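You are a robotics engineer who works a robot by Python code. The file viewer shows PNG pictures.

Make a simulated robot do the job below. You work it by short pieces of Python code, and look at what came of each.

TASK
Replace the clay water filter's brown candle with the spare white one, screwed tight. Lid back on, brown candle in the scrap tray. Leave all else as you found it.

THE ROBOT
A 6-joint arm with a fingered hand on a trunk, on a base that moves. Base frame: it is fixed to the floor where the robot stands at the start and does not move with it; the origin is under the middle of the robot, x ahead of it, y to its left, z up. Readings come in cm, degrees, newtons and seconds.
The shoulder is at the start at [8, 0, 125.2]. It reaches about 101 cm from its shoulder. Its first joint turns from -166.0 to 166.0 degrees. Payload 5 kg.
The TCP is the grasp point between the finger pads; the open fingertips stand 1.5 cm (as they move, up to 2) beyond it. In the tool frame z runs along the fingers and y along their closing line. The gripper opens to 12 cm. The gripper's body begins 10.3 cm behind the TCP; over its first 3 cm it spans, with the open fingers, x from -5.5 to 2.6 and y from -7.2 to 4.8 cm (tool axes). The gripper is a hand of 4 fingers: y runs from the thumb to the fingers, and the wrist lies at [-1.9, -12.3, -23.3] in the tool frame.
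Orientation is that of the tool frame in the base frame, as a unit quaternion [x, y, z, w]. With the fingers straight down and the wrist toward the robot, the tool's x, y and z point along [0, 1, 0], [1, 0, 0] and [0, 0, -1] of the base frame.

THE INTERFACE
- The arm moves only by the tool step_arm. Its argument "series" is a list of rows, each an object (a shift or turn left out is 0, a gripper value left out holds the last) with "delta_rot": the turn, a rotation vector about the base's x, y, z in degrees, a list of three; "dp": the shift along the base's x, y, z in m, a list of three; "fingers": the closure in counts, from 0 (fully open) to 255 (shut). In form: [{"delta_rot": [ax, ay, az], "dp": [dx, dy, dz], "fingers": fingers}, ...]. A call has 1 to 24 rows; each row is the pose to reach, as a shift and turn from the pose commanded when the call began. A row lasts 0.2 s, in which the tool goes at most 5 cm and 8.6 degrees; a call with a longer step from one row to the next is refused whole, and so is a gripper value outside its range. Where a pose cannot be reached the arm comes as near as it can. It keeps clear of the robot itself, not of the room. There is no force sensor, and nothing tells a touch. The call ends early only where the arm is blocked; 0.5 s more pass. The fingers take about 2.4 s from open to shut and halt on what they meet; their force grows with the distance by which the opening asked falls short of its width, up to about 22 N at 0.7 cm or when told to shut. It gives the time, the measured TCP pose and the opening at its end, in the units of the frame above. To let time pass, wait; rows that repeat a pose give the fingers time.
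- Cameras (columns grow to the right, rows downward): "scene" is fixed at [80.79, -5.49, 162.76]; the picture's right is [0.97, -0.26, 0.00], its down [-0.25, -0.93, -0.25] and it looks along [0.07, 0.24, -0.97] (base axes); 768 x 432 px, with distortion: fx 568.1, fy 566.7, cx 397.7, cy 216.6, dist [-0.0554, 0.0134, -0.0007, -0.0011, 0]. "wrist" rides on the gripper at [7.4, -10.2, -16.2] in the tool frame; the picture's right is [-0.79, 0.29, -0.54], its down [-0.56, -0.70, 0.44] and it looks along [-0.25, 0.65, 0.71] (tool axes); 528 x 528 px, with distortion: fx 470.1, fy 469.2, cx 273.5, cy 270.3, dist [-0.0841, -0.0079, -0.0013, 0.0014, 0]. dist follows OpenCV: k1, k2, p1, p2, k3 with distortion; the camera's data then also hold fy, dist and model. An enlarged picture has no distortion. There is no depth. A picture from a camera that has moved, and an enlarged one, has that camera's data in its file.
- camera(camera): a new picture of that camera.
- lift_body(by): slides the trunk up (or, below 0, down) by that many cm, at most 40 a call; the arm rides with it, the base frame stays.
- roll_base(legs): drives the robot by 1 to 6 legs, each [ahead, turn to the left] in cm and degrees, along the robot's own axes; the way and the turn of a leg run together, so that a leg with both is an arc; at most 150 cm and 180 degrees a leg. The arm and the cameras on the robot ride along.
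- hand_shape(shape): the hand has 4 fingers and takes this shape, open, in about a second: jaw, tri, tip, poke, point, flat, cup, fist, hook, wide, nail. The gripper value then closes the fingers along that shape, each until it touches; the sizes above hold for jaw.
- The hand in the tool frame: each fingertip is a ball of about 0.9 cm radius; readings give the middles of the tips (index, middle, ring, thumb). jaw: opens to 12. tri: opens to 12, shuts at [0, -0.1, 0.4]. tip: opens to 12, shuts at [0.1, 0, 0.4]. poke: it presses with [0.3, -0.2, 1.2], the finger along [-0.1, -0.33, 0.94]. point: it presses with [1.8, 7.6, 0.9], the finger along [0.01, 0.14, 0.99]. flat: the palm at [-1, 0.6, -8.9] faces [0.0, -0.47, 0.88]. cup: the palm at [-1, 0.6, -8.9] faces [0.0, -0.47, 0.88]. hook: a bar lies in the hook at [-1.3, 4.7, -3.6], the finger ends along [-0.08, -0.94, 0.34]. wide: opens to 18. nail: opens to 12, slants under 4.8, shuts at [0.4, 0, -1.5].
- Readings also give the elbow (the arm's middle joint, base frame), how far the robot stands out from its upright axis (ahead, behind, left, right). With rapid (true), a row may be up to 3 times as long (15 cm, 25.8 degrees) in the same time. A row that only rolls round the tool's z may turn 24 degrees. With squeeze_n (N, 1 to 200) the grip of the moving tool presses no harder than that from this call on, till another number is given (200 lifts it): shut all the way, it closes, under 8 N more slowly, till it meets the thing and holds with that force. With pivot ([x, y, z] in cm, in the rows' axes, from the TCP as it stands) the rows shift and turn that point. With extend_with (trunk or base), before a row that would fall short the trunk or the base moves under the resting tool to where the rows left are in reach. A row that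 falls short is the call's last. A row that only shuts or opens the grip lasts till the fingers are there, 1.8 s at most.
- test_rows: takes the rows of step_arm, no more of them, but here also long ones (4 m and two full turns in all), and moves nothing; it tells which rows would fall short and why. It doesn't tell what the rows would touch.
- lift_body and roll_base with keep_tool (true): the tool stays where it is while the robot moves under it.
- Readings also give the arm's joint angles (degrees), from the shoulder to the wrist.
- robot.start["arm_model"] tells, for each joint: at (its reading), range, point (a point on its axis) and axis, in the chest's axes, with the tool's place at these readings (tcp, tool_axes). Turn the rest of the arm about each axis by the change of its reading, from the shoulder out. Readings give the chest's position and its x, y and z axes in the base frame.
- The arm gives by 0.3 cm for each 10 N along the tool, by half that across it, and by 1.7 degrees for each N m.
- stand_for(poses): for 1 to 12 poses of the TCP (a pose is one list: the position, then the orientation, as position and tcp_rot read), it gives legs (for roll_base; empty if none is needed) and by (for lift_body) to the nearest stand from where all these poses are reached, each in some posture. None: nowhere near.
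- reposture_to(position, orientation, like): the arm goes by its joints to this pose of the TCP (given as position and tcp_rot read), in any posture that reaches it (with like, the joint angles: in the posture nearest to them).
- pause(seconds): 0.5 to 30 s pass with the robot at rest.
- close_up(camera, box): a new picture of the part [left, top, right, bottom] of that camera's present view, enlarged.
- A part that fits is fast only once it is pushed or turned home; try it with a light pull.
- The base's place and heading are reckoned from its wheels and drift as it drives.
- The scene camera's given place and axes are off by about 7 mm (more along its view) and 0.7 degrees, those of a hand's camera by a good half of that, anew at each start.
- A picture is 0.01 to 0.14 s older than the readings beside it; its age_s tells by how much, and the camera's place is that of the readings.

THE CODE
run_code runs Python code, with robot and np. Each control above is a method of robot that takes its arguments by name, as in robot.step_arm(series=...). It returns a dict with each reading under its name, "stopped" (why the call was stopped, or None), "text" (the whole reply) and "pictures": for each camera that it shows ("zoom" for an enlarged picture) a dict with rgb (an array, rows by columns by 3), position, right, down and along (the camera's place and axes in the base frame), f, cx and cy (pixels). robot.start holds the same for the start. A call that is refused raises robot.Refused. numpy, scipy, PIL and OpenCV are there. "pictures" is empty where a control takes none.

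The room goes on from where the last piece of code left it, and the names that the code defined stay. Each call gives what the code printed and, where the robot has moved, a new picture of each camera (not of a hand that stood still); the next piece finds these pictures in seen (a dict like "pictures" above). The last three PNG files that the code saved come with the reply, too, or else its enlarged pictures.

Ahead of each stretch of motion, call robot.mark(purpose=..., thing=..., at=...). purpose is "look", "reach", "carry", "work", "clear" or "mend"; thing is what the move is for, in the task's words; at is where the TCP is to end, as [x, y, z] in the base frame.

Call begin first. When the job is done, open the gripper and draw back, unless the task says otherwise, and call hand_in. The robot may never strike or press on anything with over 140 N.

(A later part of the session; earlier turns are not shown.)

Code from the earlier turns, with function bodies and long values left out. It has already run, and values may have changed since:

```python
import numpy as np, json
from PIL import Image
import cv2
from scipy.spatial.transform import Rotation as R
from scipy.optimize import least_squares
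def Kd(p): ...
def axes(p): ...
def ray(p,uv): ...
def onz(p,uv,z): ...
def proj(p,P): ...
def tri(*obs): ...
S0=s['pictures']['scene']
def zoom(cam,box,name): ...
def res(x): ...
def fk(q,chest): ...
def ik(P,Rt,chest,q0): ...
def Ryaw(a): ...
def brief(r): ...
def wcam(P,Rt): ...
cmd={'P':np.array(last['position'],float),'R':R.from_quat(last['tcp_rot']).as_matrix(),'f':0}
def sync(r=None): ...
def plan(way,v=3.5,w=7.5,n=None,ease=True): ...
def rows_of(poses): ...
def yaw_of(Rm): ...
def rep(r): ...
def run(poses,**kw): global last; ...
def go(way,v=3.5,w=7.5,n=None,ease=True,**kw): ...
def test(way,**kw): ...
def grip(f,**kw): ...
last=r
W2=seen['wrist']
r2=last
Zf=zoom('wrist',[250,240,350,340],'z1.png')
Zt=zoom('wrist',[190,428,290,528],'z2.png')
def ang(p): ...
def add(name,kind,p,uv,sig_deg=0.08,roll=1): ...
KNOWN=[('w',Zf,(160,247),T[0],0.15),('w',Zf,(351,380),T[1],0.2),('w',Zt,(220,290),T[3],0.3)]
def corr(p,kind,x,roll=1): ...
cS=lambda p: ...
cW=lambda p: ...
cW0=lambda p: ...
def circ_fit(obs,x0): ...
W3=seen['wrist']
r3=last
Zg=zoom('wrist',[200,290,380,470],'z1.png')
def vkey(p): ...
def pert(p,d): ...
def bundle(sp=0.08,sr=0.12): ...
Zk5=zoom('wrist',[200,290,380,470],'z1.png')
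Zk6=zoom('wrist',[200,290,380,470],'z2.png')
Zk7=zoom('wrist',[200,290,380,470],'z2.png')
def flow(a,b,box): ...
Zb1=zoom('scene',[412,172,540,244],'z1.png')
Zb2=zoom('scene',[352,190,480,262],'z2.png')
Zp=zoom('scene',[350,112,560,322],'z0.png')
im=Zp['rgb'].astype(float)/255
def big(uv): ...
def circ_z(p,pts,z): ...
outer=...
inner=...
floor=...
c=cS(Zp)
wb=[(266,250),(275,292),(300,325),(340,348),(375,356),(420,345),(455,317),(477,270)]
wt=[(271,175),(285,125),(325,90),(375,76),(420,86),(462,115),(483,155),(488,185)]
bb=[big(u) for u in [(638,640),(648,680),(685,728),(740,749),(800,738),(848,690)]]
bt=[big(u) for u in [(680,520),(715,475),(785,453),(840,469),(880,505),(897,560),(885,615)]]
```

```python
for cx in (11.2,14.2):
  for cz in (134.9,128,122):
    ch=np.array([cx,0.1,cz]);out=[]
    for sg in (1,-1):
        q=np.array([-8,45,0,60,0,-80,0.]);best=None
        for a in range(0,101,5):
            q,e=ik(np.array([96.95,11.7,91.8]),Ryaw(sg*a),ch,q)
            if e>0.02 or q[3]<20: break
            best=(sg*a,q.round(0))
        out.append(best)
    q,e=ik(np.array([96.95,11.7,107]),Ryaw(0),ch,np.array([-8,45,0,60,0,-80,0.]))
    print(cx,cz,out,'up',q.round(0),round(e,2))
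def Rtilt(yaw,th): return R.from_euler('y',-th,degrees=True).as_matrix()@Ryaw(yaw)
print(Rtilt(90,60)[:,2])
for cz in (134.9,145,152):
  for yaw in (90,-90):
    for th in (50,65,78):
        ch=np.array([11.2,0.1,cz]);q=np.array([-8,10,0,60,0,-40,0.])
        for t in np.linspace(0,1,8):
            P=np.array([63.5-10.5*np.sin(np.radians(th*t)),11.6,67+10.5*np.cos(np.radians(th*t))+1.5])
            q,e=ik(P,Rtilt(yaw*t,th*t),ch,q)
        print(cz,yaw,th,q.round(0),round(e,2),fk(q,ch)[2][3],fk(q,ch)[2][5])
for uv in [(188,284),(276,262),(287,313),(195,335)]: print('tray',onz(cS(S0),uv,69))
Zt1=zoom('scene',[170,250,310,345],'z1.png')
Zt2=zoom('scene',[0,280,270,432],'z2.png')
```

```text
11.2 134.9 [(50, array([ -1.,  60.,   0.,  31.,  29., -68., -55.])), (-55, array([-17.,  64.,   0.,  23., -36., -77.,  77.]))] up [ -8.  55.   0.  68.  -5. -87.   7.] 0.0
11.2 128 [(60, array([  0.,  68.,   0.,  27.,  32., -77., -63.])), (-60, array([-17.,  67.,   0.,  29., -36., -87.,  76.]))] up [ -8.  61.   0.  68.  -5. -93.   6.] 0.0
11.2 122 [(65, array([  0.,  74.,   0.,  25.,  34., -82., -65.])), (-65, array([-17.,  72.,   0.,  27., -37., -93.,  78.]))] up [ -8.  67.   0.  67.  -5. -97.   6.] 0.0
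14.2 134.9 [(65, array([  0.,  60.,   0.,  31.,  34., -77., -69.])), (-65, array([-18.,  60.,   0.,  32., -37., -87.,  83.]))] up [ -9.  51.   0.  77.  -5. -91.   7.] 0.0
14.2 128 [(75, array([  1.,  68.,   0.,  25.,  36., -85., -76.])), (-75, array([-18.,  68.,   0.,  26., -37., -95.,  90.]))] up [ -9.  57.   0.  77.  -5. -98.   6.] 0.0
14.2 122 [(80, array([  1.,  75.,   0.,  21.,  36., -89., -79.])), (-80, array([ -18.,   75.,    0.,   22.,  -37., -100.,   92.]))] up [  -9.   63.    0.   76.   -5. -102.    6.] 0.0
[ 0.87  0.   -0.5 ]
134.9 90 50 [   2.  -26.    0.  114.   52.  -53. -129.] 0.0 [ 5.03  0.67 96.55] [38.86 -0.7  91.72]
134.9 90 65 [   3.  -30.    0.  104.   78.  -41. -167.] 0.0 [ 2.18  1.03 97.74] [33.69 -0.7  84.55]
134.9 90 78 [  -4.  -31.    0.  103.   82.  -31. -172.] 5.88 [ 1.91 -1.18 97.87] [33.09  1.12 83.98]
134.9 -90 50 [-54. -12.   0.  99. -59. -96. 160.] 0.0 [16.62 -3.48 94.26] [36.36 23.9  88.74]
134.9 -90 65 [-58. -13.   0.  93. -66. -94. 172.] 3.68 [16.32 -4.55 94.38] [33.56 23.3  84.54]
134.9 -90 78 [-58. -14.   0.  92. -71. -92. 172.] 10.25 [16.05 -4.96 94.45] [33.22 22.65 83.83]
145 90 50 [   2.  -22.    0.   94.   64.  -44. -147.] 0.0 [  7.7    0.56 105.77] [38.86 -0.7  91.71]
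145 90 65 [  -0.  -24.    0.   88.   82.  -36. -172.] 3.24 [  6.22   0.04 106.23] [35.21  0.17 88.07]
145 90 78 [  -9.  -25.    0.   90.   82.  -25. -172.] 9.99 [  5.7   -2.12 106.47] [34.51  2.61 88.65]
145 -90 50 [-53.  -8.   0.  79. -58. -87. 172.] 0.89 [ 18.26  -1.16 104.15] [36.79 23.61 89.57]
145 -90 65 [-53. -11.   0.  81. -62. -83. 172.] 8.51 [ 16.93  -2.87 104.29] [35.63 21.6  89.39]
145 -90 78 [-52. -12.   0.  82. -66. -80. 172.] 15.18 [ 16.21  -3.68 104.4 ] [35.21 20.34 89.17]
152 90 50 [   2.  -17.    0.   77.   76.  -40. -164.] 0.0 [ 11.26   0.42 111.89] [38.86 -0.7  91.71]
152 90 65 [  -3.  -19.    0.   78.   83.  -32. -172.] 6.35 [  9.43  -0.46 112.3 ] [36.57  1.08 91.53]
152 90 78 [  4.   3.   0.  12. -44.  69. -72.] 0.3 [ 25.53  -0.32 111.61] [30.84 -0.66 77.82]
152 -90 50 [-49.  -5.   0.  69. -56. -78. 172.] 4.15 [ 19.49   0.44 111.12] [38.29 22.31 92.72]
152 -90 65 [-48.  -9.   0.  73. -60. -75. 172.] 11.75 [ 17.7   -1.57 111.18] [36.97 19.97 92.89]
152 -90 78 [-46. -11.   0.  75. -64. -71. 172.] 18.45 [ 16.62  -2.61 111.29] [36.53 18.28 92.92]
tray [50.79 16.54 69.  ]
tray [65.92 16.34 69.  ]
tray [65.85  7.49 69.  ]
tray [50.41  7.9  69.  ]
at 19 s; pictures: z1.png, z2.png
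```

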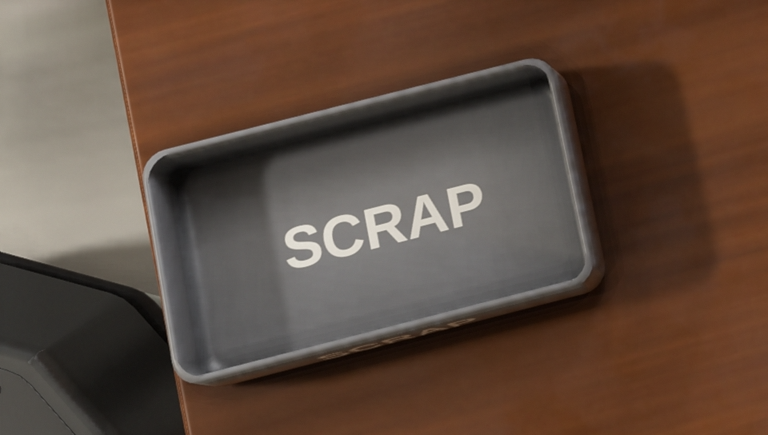

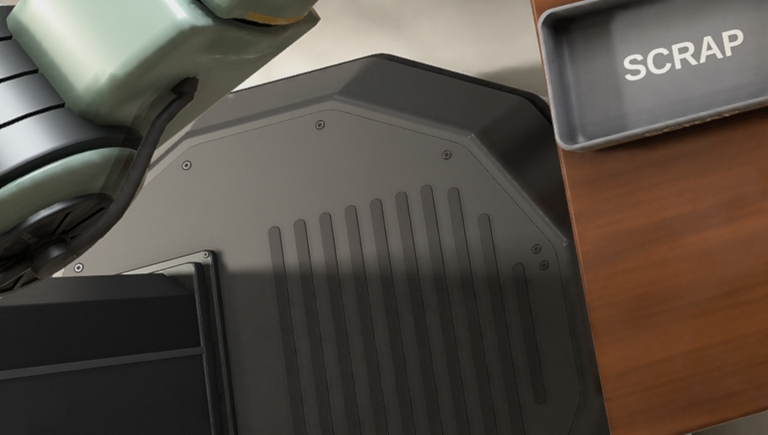

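```python
def on_toolx(p,r,uv,x):
    Rt=R.from_quat(r['tcp_rot']).as_matrix();o,v=ray(cW(p),uv)
    o=Rt.T@(o-np.array(r['position']));v=Rt.T@v
    return o+v*(x-o[0])/v[0]
print('gap7.7 tip',r2['fingertips'][0],on_toolx(Zf,r2,(160,247),1.05),'DIP',on_toolx(Zf,r2,(199,50),2.05),'PIP',on_toolx(W2,r2,(325,210),2.15))
print('thumb',r2['fingertips'][3],'IP',on_toolx(Zt,r2,(242,312),1.1),'MCP',on_toolx(W2,r2,(303,457),1.3))
print('gap2.7 tip',r3['fingertips'][0],'DIP',on_toolx(W3,r3,(271,283),2.2),'PIP',on_toolx(W3,r3,(312,232),2.2))
print('thumb',r3['fingertips'][3],'IP',on_toolx(Zg,r3,(160,395),1.1),'MCP',on_toolx(Zg,r3,(308,393),1.3))
```

```text
gap7.7 tip [1.03, 4.61, 0.52] [1.05 4.57 0.51] DIP [ 2.05  5.25 -1.21] PIP [ 2.15  5.76 -3.96]
thumb [0.02, -4.9, 0.43] IP [ 1.1  -5.72 -2.2 ] MCP [ 1.3  -5.35 -5.91]
gap2.7 tip [1.27, 2.22, 0.46] DIP [ 2.2   3.43 -0.56] PIP [ 2.2   5.1  -2.98]
thumb [0.01, -2.06, 0.25] IP [ 1.1  -3.31 -1.53] MCP [ 1.3  -4.21 -5.22]
at 19 s; pictures: none, as the robot has not moved
```

```python
Fa=zoom('wrist',[235,175,435,375],'z1.png')
Fb=zoom('scene',[240,65,368,145],'z2.png')
def draw_tips(p,r,c,name):
    Rt=R.from_quat(r['tcp_rot']).as_matrix();im=p['rgb'].copy()
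    for t in r['fingertips']:
        P=np.array(r['position'])+Rt@np.array(t);u=proj(c,P)[0];rad=c['f']*0.9/np.linalg.norm(P-c['position'])
        cv2.circle(im,(int(u[0]),int(u[1])),int(rad),(255,255,0),1)
    Image.fromarray(im).resize((im.shape[1]*2,im.shape[0]*2),Image.LANCZOS).save(name)
draw_tips(Fa,last,cW(Fa),'z1.png');draw_tips(Fb,last,cS(Fb),'z2.png')
```

```text
at 19 s; pictures: z1.png, z2.png
```

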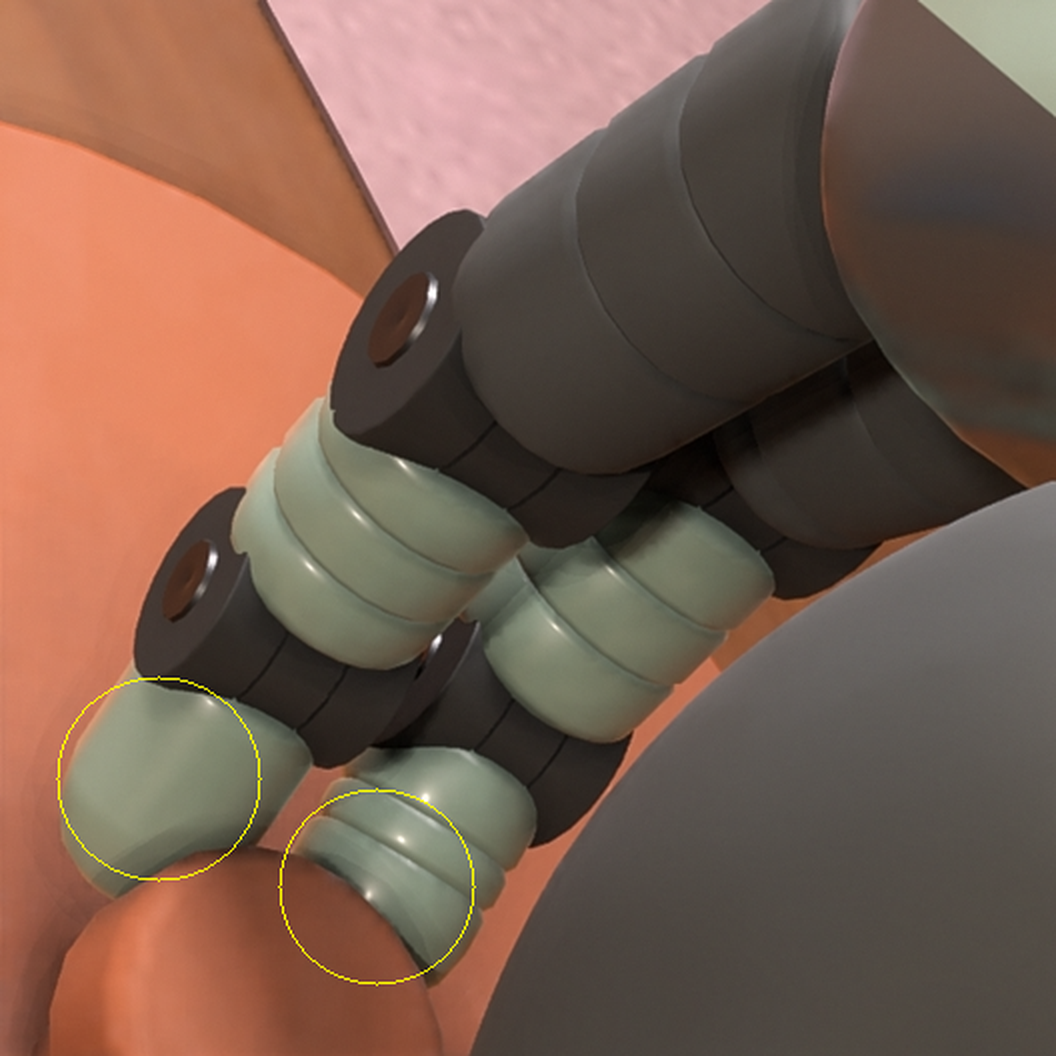

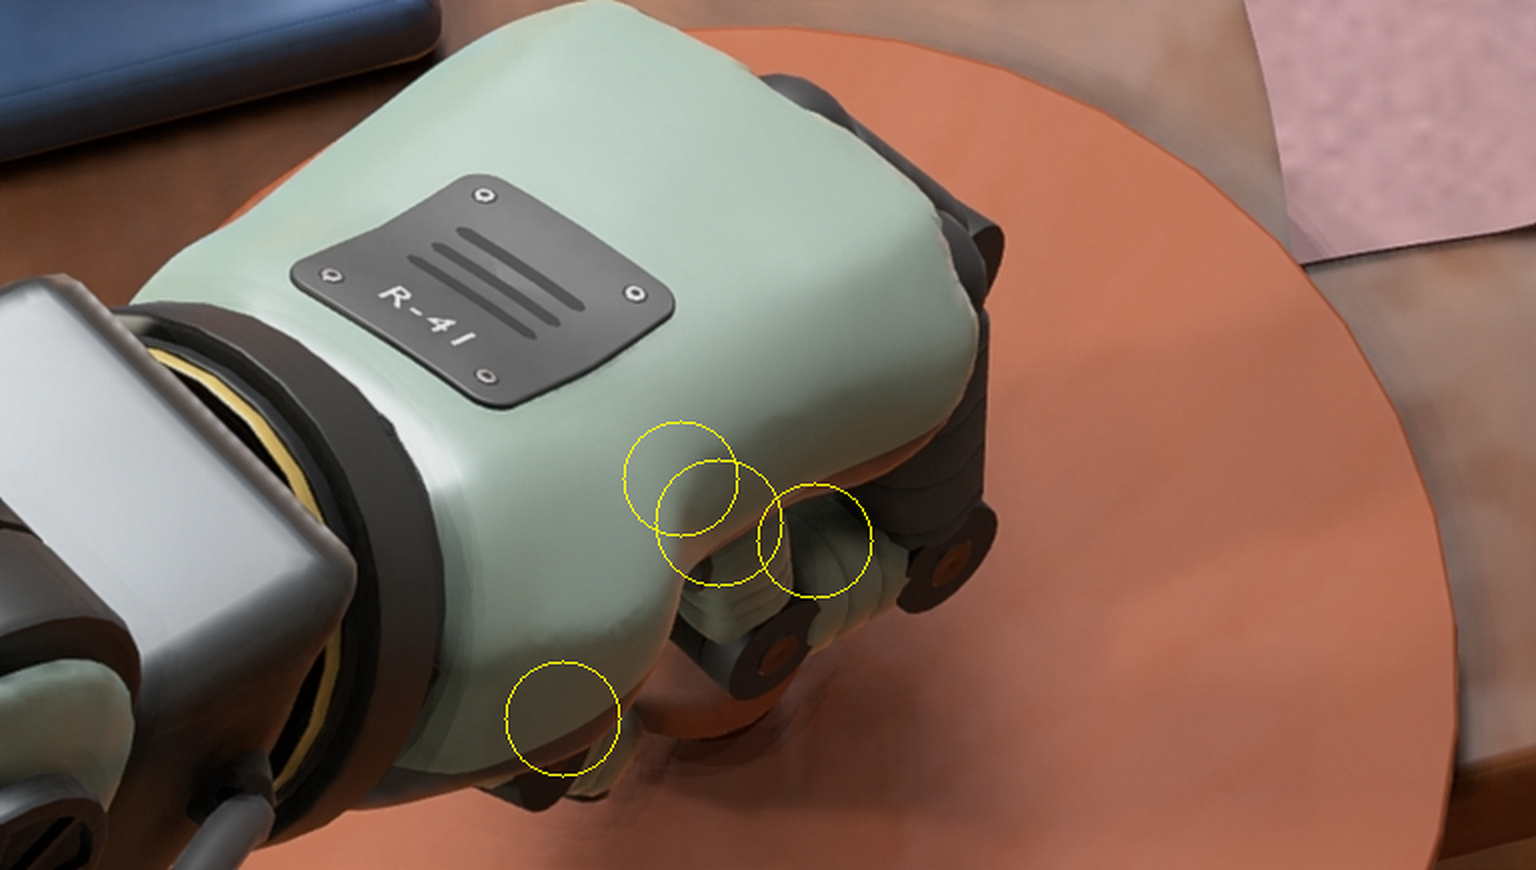

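```python
h=lambda u:(u[0]/2,u[1]/2)
print(last['fingertips'])
for x in (1.9,2.1,2.3): print('index DIP',on_toolx(Fa,last,h((190,578)),x),'PIP',on_toolx(Fa,last,h((402,318)),x+0.1))
print('middle DIP',on_toolx(Fa,last,h((422,668)),-0.2))
print('groove DIP idx',on_toolx(Fa,last,h((235,698)),1.4),on_toolx(Fa,last,h((295,728)),0.8),'mid',on_toolx(Fa,last,h((472,750)),-0.9),on_toolx(Fa,last,h((528,785)),-1.5))
print('groove PIP idx',on_toolx(Fa,last,h((440,468)),1.4),on_toolx(Fa,last,h((508,510)),0.8),'mid',on_toolx(Fa,last,h((698,507)),-0.9),on_toolx(Fa,last,h((760,550)),-1.5))
def on_toolx_s(p,r,uv,x):
    Rt=R.from_quat(r['tcp_rot']).as_matrix();o,v=ray(cS(p),uv)
    o=Rt.T@(o-np.array(r['position']));v=Rt.T@v
    return o+v*(x-o[0])/v[0]
print('ring PIP',on_toolx_s(Fb,last,h((950,565)),-4.4),'DIP',on_toolx_s(Fb,last,h((778,657)),-4.3))
```

```text
[[1.09, 2.06, 0.4], [-1.2, 2.37, 0.34], [-3.31, -0.47, -7.73], [0.14, -2.04, 0.36]]
index DIP [ 1.9   3.25 -0.64] PIP [ 2.    4.56 -3.29]
index DIP [ 2.1   2.77 -1.2 ] PIP [ 2.2   4.02 -3.76]
index DIP [ 2.3   2.29 -1.76] PIP [ 2.4   3.49 -4.23]
middle DIP [-0.2   3.45 -1.19]
groove DIP idx [ 1.4   1.89 -1.33] [ 0.8  2.  -1.3] mid [-0.9   3.01 -1.18] [-1.5   3.01 -1.23]
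groove PIP idx [ 1.4   3.08 -3.6 ] [ 0.8   3.01 -3.73] mid [-0.9   4.41 -3.71] [-1.5   4.3  -3.84]
ring PIP [-4.4   2.23 -3.04] DIP [-4.3  -1.   -5.63]
at 19 s; pictures: none, as the robot has not moved
```

```python
LIDPARK=(np.array(last['position']),R.from_quat(last['tcp_rot']).as_matrix())
def Rl(yaw,lean=13): return Ryaw(yaw)@R.from_euler('x',-lean,degrees=True).as_matrix()
print(Rl(0))
AXB=np.array([96.95,11.7])
way=[([75.3,35.3,86],Ryaw(38),125),([79,31,100],Rl(10,4),125),([88,20,109],Rl(-30,9),125),([96.9,11.75,111],Rl(-60),125)]
test(way,v=4)
robot.mark(purpose='clear',thing='lid of the clay water filter',at=[75.3,35.3,86])
r=grip(125)
```

```text
[[ 0.    0.97  0.22]
 [ 1.    0.    0.  ]
 [ 0.    0.22 -0.97]]
22 rows
every row is in reach
fingertips at the last pose, as now bent (base frame): [[98.6, 10.6, 111.2], [96.8, 9.1, 111.3], [92.7, 12.1, 118.5], [95.8, 13.5, 110.4]]
t 21.2 stop None pos [75.21, 35.25, 79.92] err [-0.19 -0.05  0.12] roterr [ 0.06 -0.15 -0.31] yaw 39.7 gap 6.12 
   tips [[1.18, 3.96, 0.51], [-1.06, 3.96, 0.57], [-3.36, -0.73, -6.52], [-0.02, -4.17, 0.36]] q [-28.6, 24.5, 0.0, 78.3, 7.4, -66.3, -12.1] chest [11.09, -0.02, 134.96]
at 21 s; pictures: scene, wrist
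```

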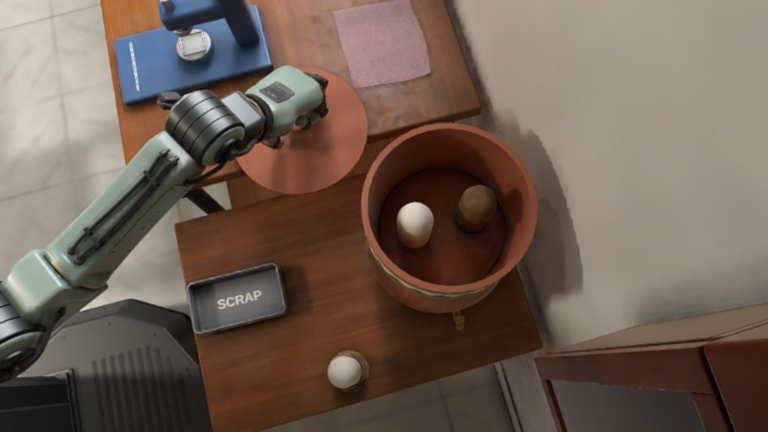

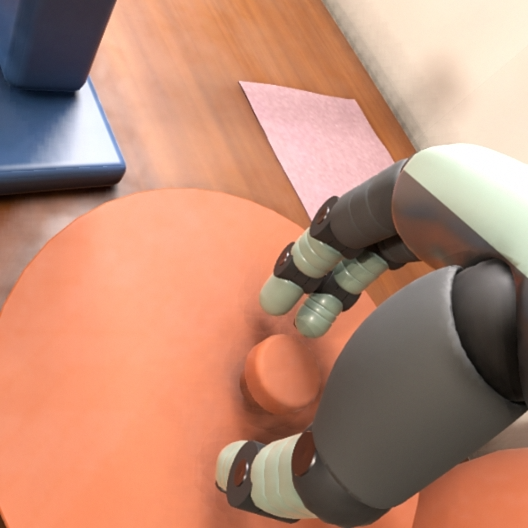

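```python
W8=seen['wrist'];r8=last
Fa8=zoom('wrist',[235,175,435,375],'z1.png');Fb8=zoom('scene',[240,75,368,155],'z2.png');Fc8=zoom('wrist',[200,370,358,528],'z3.png')
robot.mark(purpose='reach',thing='brown candle',at=[96.9,11.75,92.3])
r=go(way,v=4)
if not r['stopped']:
    r=robot.lift_body(by=-10.5);last=r;cmd['P']=cmd['P']+np.array([0,0,-10.5]);rep(r)
```

```text
t 25.1 stop None pos [96.5, 11.84, 111.34] err [-0.4   0.09  0.34] roterr [-0.1   0.1  -0.26] yaw -60.2 gap 6.12 
   tips [[1.18, 3.96, 0.51], [-1.06, 3.96, 0.57], [-3.36, -0.73, -6.52], [-0.02, -4.17, 0.36]] q [-21.2, 67.1, 0.0, 43.8, -49.7, -97.0, 68.3] chest [11.08, -0.03, 134.96]
t 26.9 stop None pos [96.64, 11.88, 100.77] err [-0.26  0.13  0.27] roterr [-0.1   0.11 -0.15] yaw -60.1 gap 6.12 
   tips [[1.18, 3.96, 0.51], [-1.06, 3.96, 0.57], [-3.36, -0.73, -6.52], [-0.02, -4.17, 0.36]] q [-21.2, 67.0, 0.0, 44.1, -49.7, -97.0, 68.1] chest [11.04, -0.08, 124.42]
at 27 s; pictures: scene, wrist, z1.png, z2.png, z3.png
```

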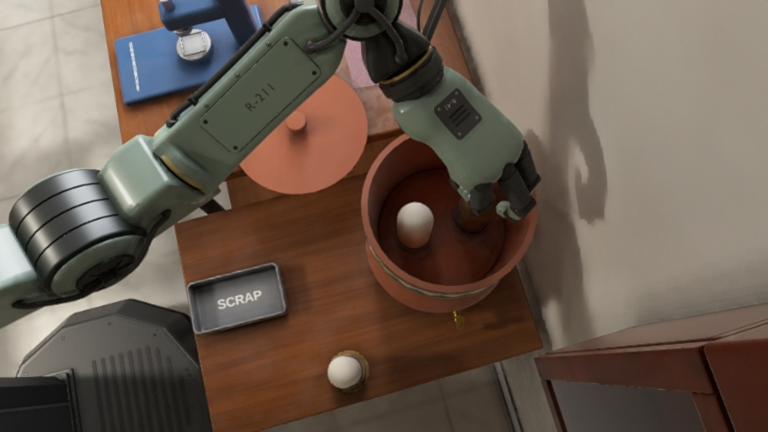

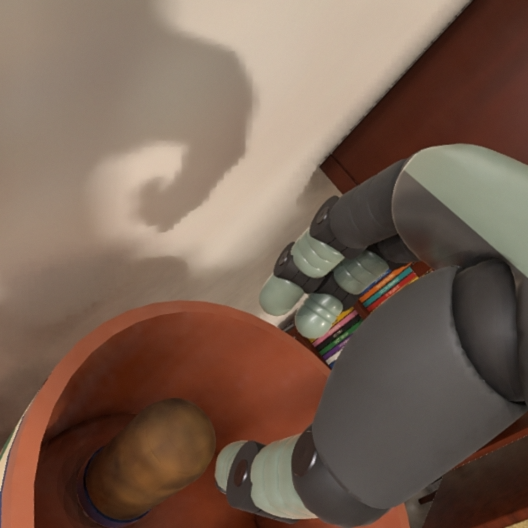

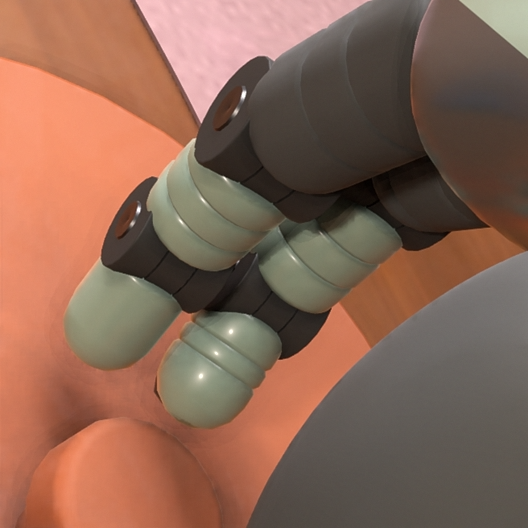

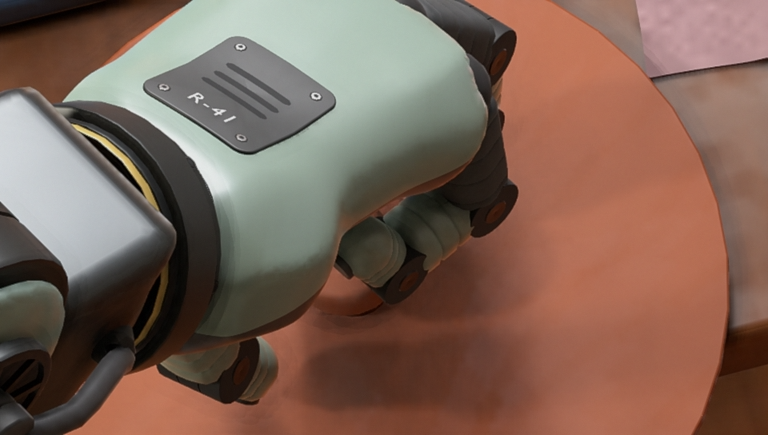

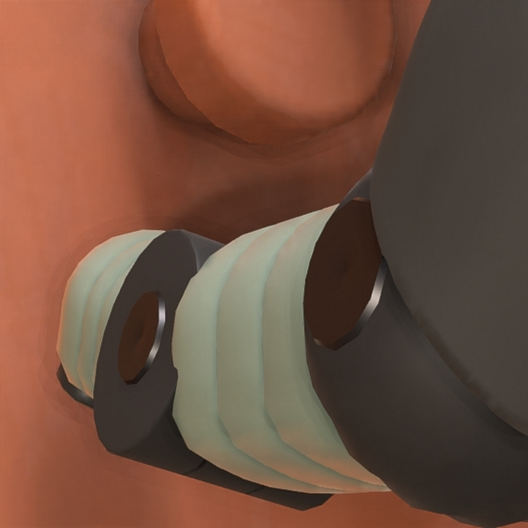

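```python
W9=seen['wrist'];S9=seen['scene'];r9=last
Zb9=zoom('wrist',[60,358,230,528],'z1.png')
Zr9=zoom('wrist',[0,200,328,528],'z2.png')
Fb9=zoom('scene',[430,135,570,240],'z0.png')
draw_tips(Fb9,last,cS(Fb9),'z3.png')
```

```text
at 27 s; pictures: z2.png, z0.png, z3.png
```

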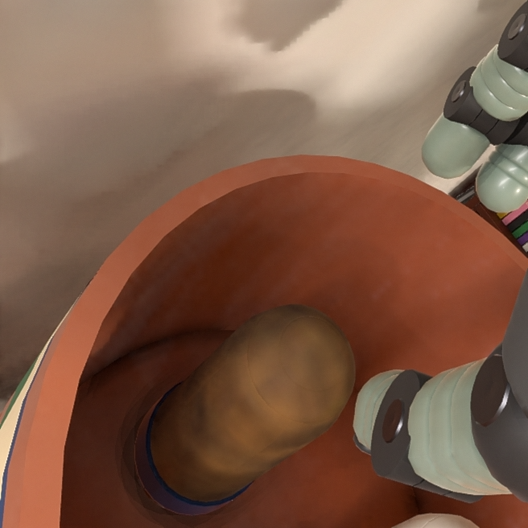

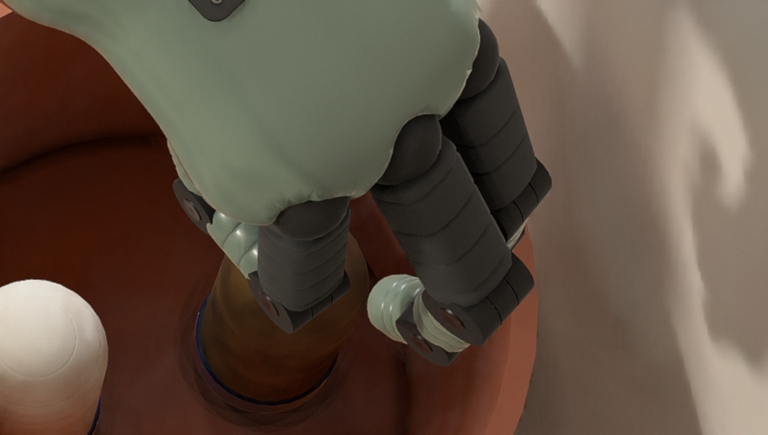

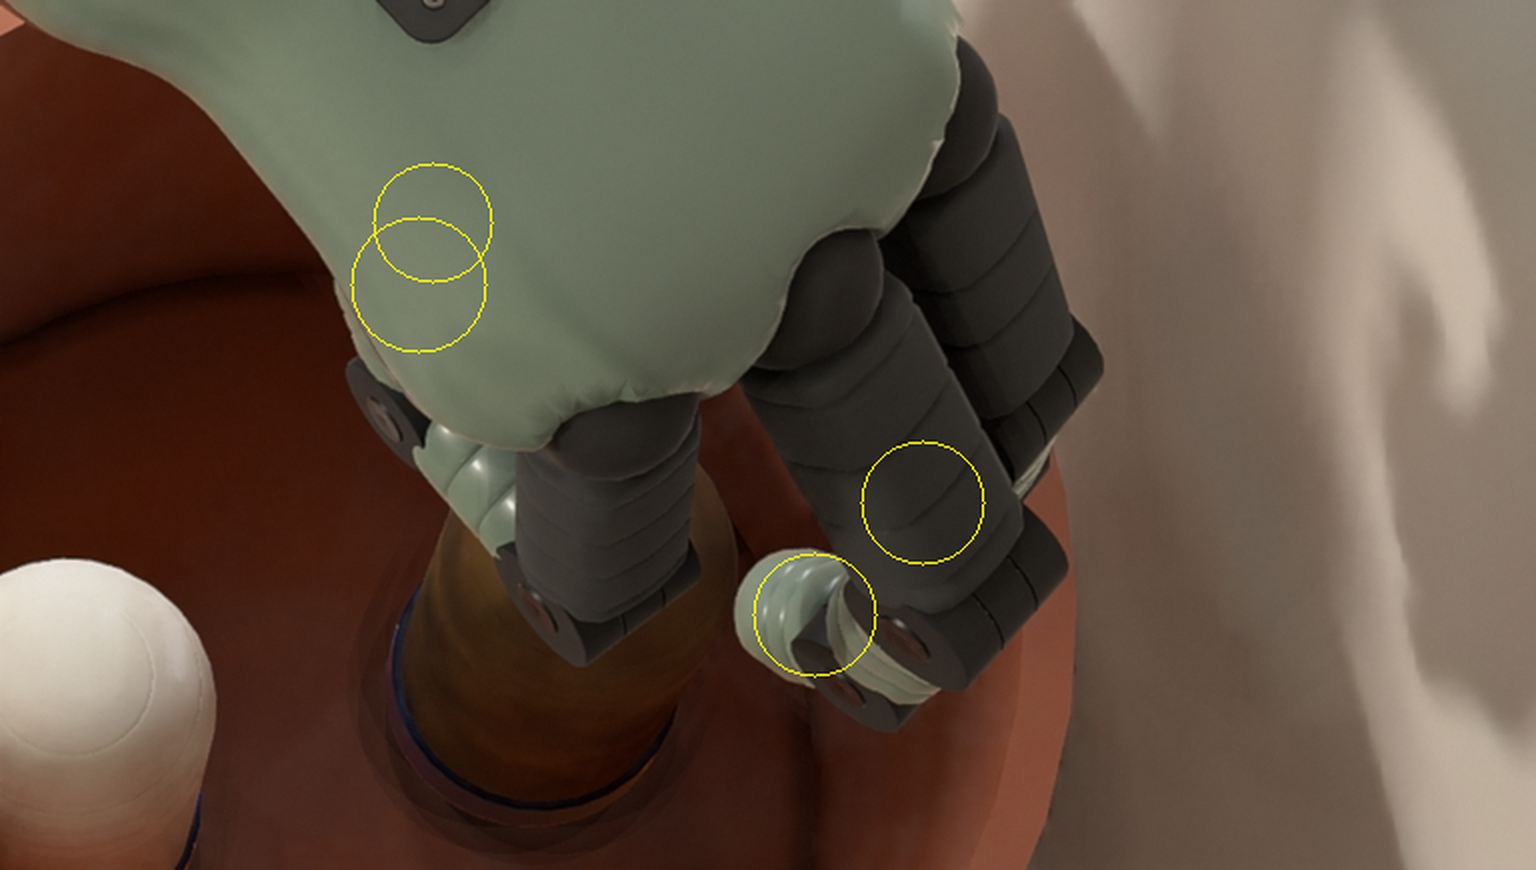

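```python
Rt9=R.from_quat(r9['tcp_rot']).as_matrix()
T9=np.array(r9['position'])+np.array(r9['fingertips'])@Rt9.T
KNOWN.append(('s',Fb9,(398,304.5),T9[1],0.1))
Rt8=R.from_quat(r8['tcp_rot']).as_matrix()
T8=np.array(r8['position'])+np.array(r8['fingertips'])@Rt8.T
KNOWN.append(('w',Fa8,(111,324),T8[0],0.2));KNOWN.append(('w',Fa8,(204,381),T8[1],0.2))
CAL=bundle()
def toolcam(c,r):
    Rt=R.from_quat(r['tcp_rot']).as_matrix();q=dict(c)
    q.update(position=Rt.T@(c['position']-np.array(r['position'])),right=Rt.T@c['right'],down=Rt.T@c['down'],along=Rt.T@c['along']);return q
a8=toolcam(cS(Fb8),r8);a9=toolcam(cS(Fb9),r9)
print('mid PIP',tri((a8,(497,57)),(a9,(452,318))))
print('ring PIP',tri((a8,(497,215)),(a9,(268,305))),'ring DIP',tri((a8,(408,283)),(a9,(193,209))))
for x in (-2.0,-2.2,-2.4): print(x,'mid PIP',on_toolx_s(Fb9,r9,(452,318),x),on_toolx_s(Fb8,r8,(497,57),x),'DIP',on_toolx_s(Fb9,r9,(423,343),x+0.1))
for x in (-1.0,-1.2): print('thumb IP',on_toolx_s(Fb8,r8,(243,372),x))
for x in (1.0,1.1,1.2): print('thumb IP',on_toolx(Fc8,r8,(141,338),x),'MCP',on_toolx(Fc8,r8,(343,275),x+0.15))
Image.fromarray(Zb9['rgb']).resize((1056,1056),Image.LANCZOS).save('z1.png')
Image.fromarray(Zr9['rgb']).resize((1056,1056),Image.LANCZOS).save('z2.png')
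```

```text
cal [ 0.66  0.03 -0.81 -0.5   0.03 -0.07 -0.27 -0.05  0.21  0.04  0.04 -0.09
  0.09 -0.1  -0.07] cost 13.414854209974216
clock [ 95.82  -8.76 100.68] +- [0.2  0.14 0.28]
cloth [99.54 39.72 76.53] +- [0.29 0.38 0.58]
clothFL [86.29 56.06 76.21] +- [0.3  0.32 0.39]
clothFR [99.98 55.4  76.27] +- [0.25 0.23 0.27]
corner [105.76  -9.26  65.  ] +- [0.42 0.22 0.82]
knob [92.77 11.65 98.53] +- [0.15 0.08 0.23]
tap [92.84 -1.37 70.66] +- [0.32 0.17 0.78]
[[ 0.01 -0.01  0.01  0.01  0.01 -0.02]
 [ 0.   -0.02 -0.02 -0.04  0.01 -0.03]
 [-0.01 -0.05 -0.01 -0.07 -0.04 -0.06]
 [-0.04  0.07 -0.01  0.05  0.08  0.09]
 [ 0.04 -0.01  0.02  0.01 -0.07 -0.05]]
[-0.28  0.25  0.21  0.05  0.17  0.19 -0.1  -0.49 -0.47 -0.12 -0.59  0.45
  1.04 -0.68  0.37 -0.47  0.21 -0.46 -0.06  1.36  0.06 -0.03 -0.3   0.1
  0.15  1.    0.05 -0.22 -0.53 -0.2  -0.1  -0.28  0.02  0.18  0.    0.
 -0.03 -0.03  0.02  0.02  0.29 -0.08  0.57  0.23 -1.17  0.01  0.73  1.4
  0.55  0.47 -0.38 -1.92 -0.65  0.22]
mid PIP (array([-2.08,  6.56, -4.26]), [0.07, 0.07])
ring PIP (array([-4.84,  2.73, -3.9 ]), [0.0, 0.0]) ring DIP (array([-4.21, -0.49, -4.32]), [0.01, 0.01])
-2.0 mid PIP [-2.    6.46 -3.84] [-2.    6.57 -4.25] DIP [-1.9   5.49 -0.63]
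-2.2 mid PIP [-2.2   6.61 -4.38] [-2.2   6.4  -4.72] DIP [-2.1   5.65 -1.21]
-2.4 mid PIP [-2.4   6.76 -4.93] [-2.4   6.24 -5.2 ] DIP [-2.3   5.81 -1.79]
thumb IP [-1.   -4.76 -1.83]
thumb IP [-1.2  -4.86 -2.3 ]
thumb IP [ 1.   -5.08 -1.85] MCP [ 1.15 -5.1  -5.51]
thumb IP [ 1.1  -5.15 -2.07] MCP [ 1.25 -5.17 -5.67]
thumb IP [ 1.2  -5.23 -2.28] MCP [ 1.35 -5.25 -5.84]
at 27 s; pictures: z1.png, z2.png
```

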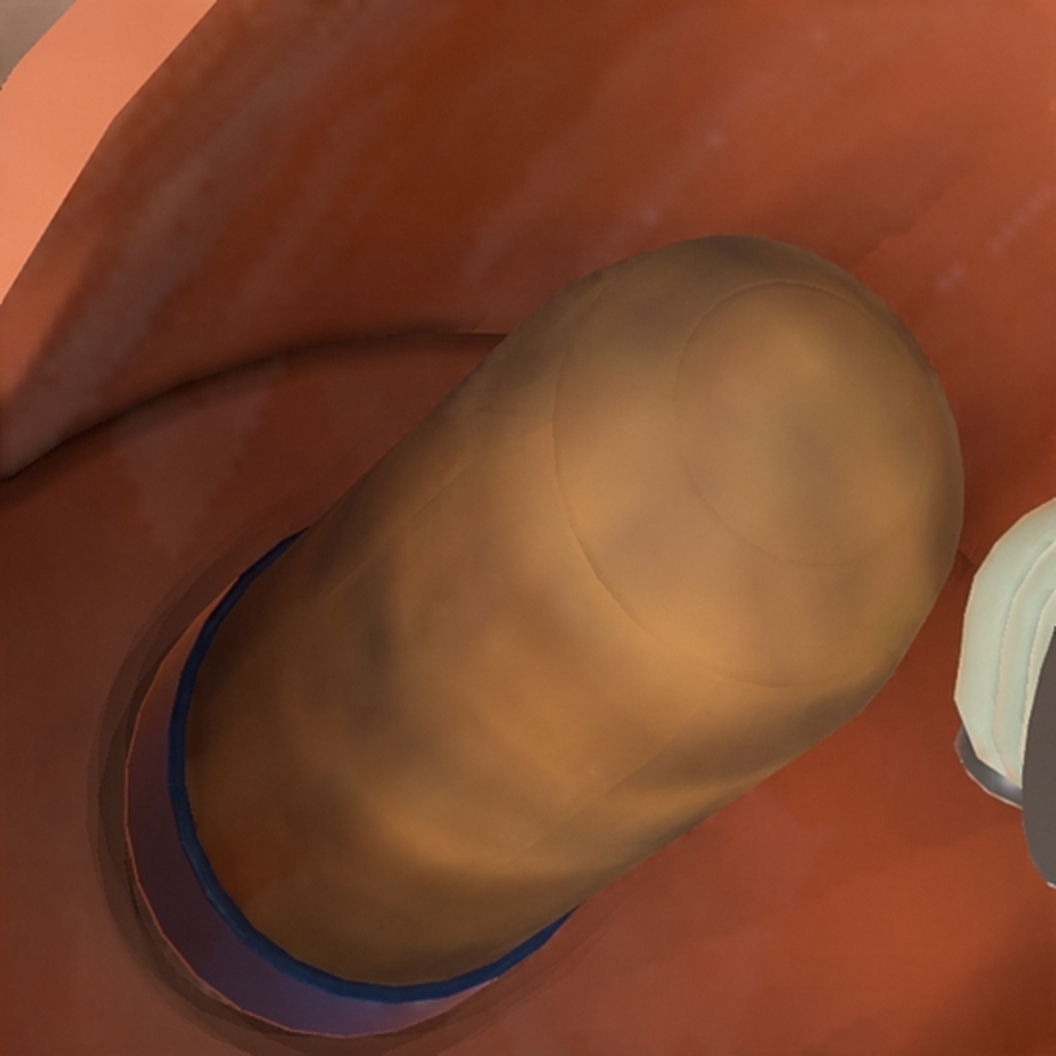

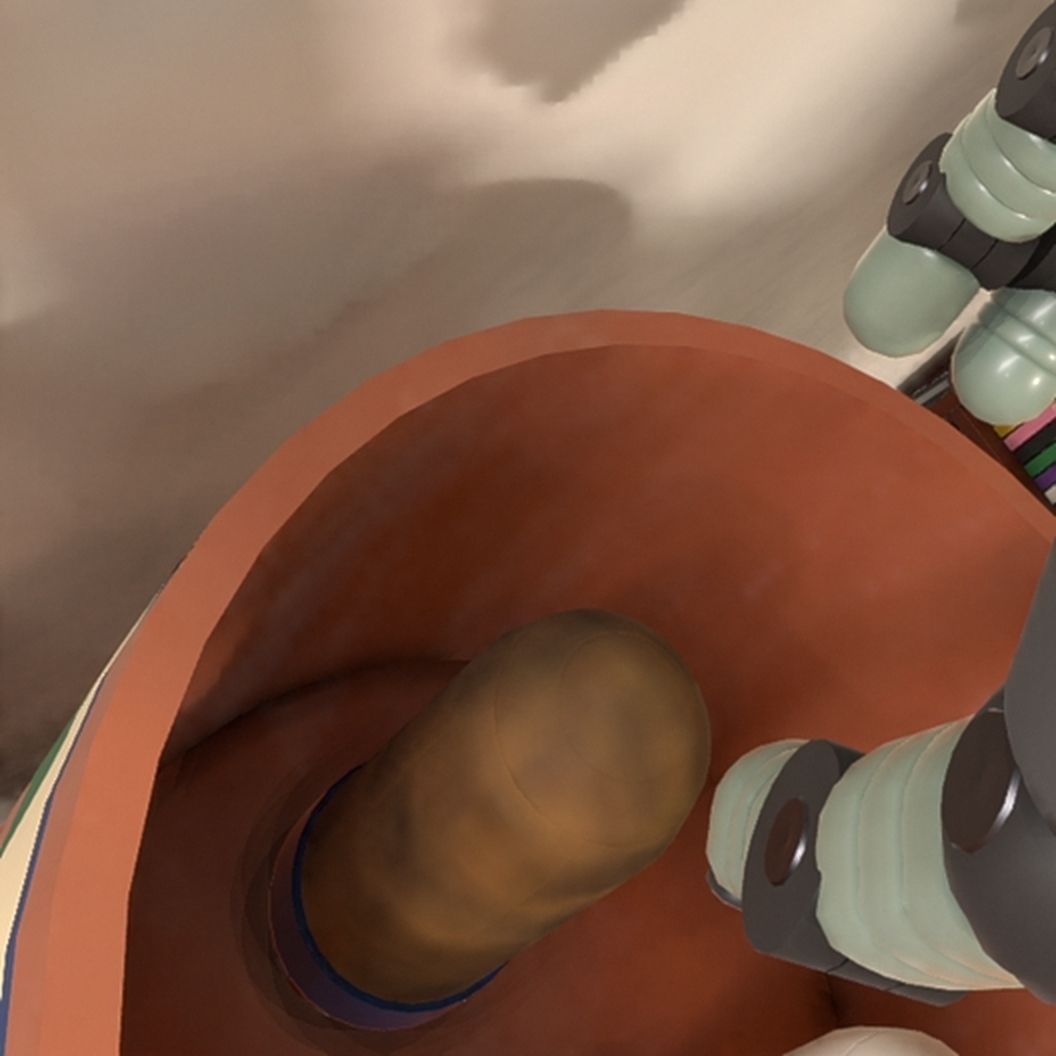

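```python
H=lambda L:[(u[0]/2,u[1]/2) for u in L]
w9=cW(Zb9);sb=cS(Zb1)
ring1w=H([(676,400),(690,335),(730,295),(785,281),(850,298),(690,475),(745,537),(830,566),(890,552)])
ring1s=[(470,165),(460,195),(440,211),(400,220),(365,212),(465,138)]
ring2w=H([(553,420),(562,500),(600,578),(665,642),(730,677),(790,687),(562,360)])
collw=H([(168,760),(180,680),(205,622),(245,570),(298,532),(180,835),(215,910),(290,975),(390,1003),(480,985),(550,938)])
colls=[(256,260),(262,228),(275,205),(265,300),(300,345),(350,366),(400,362),(440,335),(461,298)]
basew=H([(126,800),(135,720),(165,660),(135,890),(175,965),(240,1013),(340,1037),(410,1028)])
bases=[(252,300),(270,340),(310,370),(355,379),(400,372),(440,345)]
print('ring1',circ_fit([(w9,ring1w),(sb,ring1s)],[97,11.7,94,1.3]))
print('collar',circ_fit([(w9,collw),(sb,colls)],[97,11.7,85,2.5]))
print('base',circ_fit([(w9,basew),(sb,bases)],[97,11.7,84,2.5]))
for z in (92,92.5,93,93.5): print('ring2',z,circ_z(w9,ring2w,z))
innw=H([(120,1040),(128,900),(160,765),(207,640),(262,552),(325,476),(400,418),(480,377),(560,354),(650,345),(740,356),(850,400),(960,465),(1045,535)])
print('rim in',circ_fit([(cW(Zr9),innw),(cS(Zp),inner)],[92.7,11.7,95,10.2]))
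flw=H([(0,482),(70,440),(160,392),(280,355),(400,337),(495,337)])
print('floor',circ_fit([(w9,flw),(cS(Zp),floor)],[92.7,11.7,83,9.3]))
# silhouette sides
def raydist(p,uv,xy):
    o,v=ray(p,uv);n=np.array([-v[1],v[0]]);n/=np.linalg.norm(n);t=((xy-o[:2])@v[:2])/(v[:2]@v[:2]);return float(n@(xy-o[:2])),float(o[2]+t*v[2])
for uv in H([(310,525),(410,430),(500,345),(550,297),(580,905),(700,820),(800,756),(860,712)]): print(np.round(raydist(w9,uv,np.array([97.15,11.75])),2))
```

```text
ring1 (array([97.06, 11.74, 93.38,  1.35]), array([-0.03, -0.01, -0.03, -0.05, -0.05,  0.01, -0.03, -0.03,  0.02,
        0.07,  0.04, -0.03, -0.04,  0.08,  0.09]))
collar (array([97.15, 11.74, 84.66,  2.52]), array([-0.01, -0.03, -0.03, -0.03, -0.04,  0.  ,  0.04,  0.05,  0.08,
        0.09,  0.1 , -0.07, -0.05, -0.04, -0.11, -0.08, -0.03,  0.04,
        0.05,  0.06]))
base (array([97.14, 11.75, 83.5 ,  2.58]), array([-0.06, -0.04, -0.08,  0.03,  0.07,  0.04,  0.02,  0.04, -0.08,
       -0.02, -0.03, -0.04,  0.03,  0.12]))
ring2 92 (array([97.11, 11.24,  2.19]), np.float64(0.016198144874414844))
ring2 92.5 (array([97.1 , 11.61,  2.14]), np.float64(0.015832086693207792))
ring2 93 (array([97.09, 11.97,  2.09]), np.float64(0.015466028528670073))
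ring2 93.5 (array([97.07, 12.33,  2.04]), np.float64(0.015099970378265937))
rim in (array([92.8 , 11.66, 94.83, 10.31]), array([ 0.05,  0.05, -0.  ,  0.01, -0.02,  0.  , -0.03, -0.05, -0.06,
       -0.02, -0.  , -0.14, -0.03,  0.18, -0.05, -0.13, -0.1 ,  0.06,
        0.09,  0.03,  0.06, -0.04,  0.06,  0.02, -0.06, -0.03,  0.11,
        0.04]))
floor (array([92.78, 11.81, 81.93,  9.5 ]), array([-0.02, -0.03,  0.01, -0.01, -0.01, -0.01, -0.02, -0.02,  0.03,
        0.05, -0.01, -0.01, -0.05, -0.  ,  0.05,  0.08, -0.04]))
[-2.35 86.16]
[-2.33 88.68]
[-2.32 90.74]
[-2.32 91.82]
[ 2.47 86.31]
[ 2.43 88.93]
[ 2.46 90.87]
[ 2.44 91.99]
at 27 s; pictures: none, as the robot has not moved
```

```python
cmd['P']=cmd['P']+np.array([-0.25,0.08,0.2]);cmd['R']=R.from_euler('z',-0.25,degrees=True).as_matrix()@cmd['R']
AXB=np.array([97.1,11.73]);OFF=np.array([0.0,-0.12])   # TCP offset from the axis along (x_tool, y_tool) horizontally
def pose_at(yaw,z,ax=None,off=None,lean=13):
    ax=AXB if ax is None else ax;off=OFF if off is None else off
    M=Ryaw(yaw);return np.r_[ax+(M[:2,0]*off[0]+M[:2,1]*off[1]),z],Rl(yaw,lean)
test([pose_at(-60,91.9)]+[pose_at(a,91.9) for a in (-30,0,30,52)],v=2)
r=go([pose_at(-60,96)+(125,),pose_at(-60,91.9)+(125,)],v=2.2)
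Zd=zoom('wrist',[150,260,410,520],'z1.png')
```

```text
22 rows
every row is in reach
fingertips at the last pose, as now bent (base frame): [[98.5, 15.4, 92.2], [100.3, 14.1, 92.3], [98.2, 7.8, 98.0], [94.6, 8.5, 90.6]]
t 28.7 stop None pos [96.76, 11.82, 91.92] err [-0.28 -0.01  0.02] roterr [-0.08  0.03  0.08] yaw -59.9 gap 6.12 
   tips [[1.18, 3.96, 0.51], [-1.06, 3.96, 0.57], [-3.36, -0.73, -6.52], [-0.02, -4.17, 0.36]] q [-21.1, 63.7, 0.0, 36.2, -49.2, -89.7, 76.5] chest [11.07, -0.07, 124.42]
at 29 s; pictures: scene, wrist, z1.png
```

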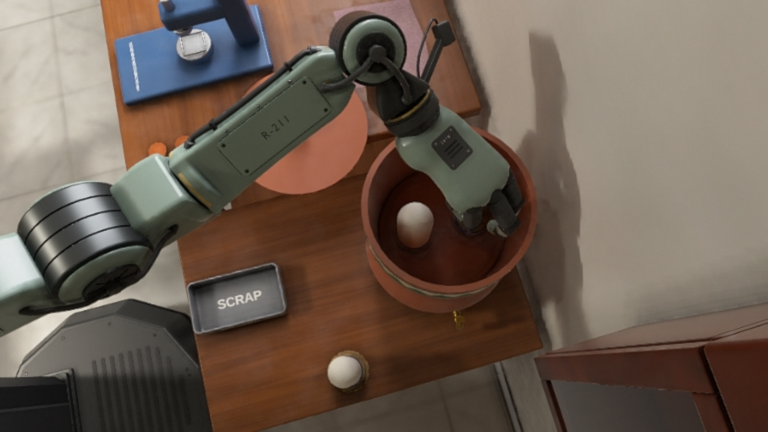

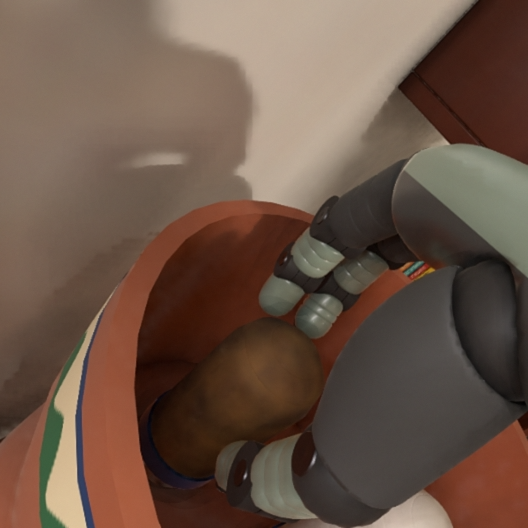

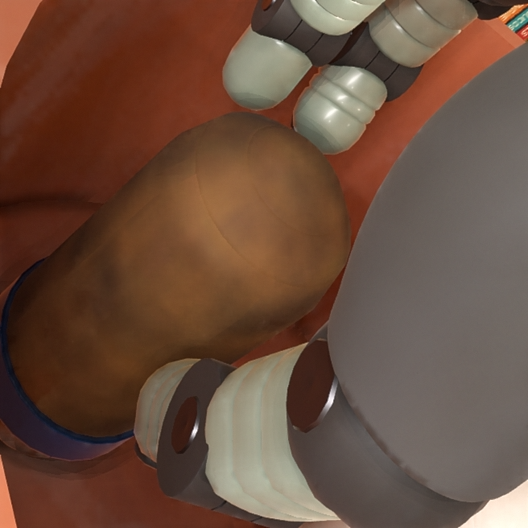

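```python
W10=seen['wrist'];r10=last
Zd2=zoom('wrist',[220,300,340,420],'z0.png');Image.fromarray(Zd2['rgb']).resize((1056,1056),Image.LANCZOS).save('z1.png')
Zd3=zoom('wrist',[125,385,245,505],'z0.png');Image.fromarray(Zd3['rgb']).resize((1056,1056),Image.LANCZOS).save('z2.png')
def overlay(p,c,circs,name,sc=2):
    im=np.array(Image.fromarray(p['rgb']).resize((p['rgb'].shape[1]*sc,p['rgb'].shape[0]*sc),Image.LANCZOS))
    t=np.linspace(0,2*np.pi,60)
    for (x,y,z,rr) in circs:
        u=proj(c,np.c_[x+rr*np.cos(t),y+rr*np.sin(t),z+0*t])
        for a in (u+0.5)*sc-0.5: cv2.circle(im,(int(a[0]),int(a[1])),2,(0,255,255),-1)
    Image.fromarray(im).save(name)
overlay(Zd,cW(Zd),[(97.1,11.73,93.38,1.35),(97.1,11.73,92.68,2.12),(97.1,11.73,84.66,2.52)],'z3.png')
```

```text
at 29 s; pictures: z0.png, z2.png, z3.png
```

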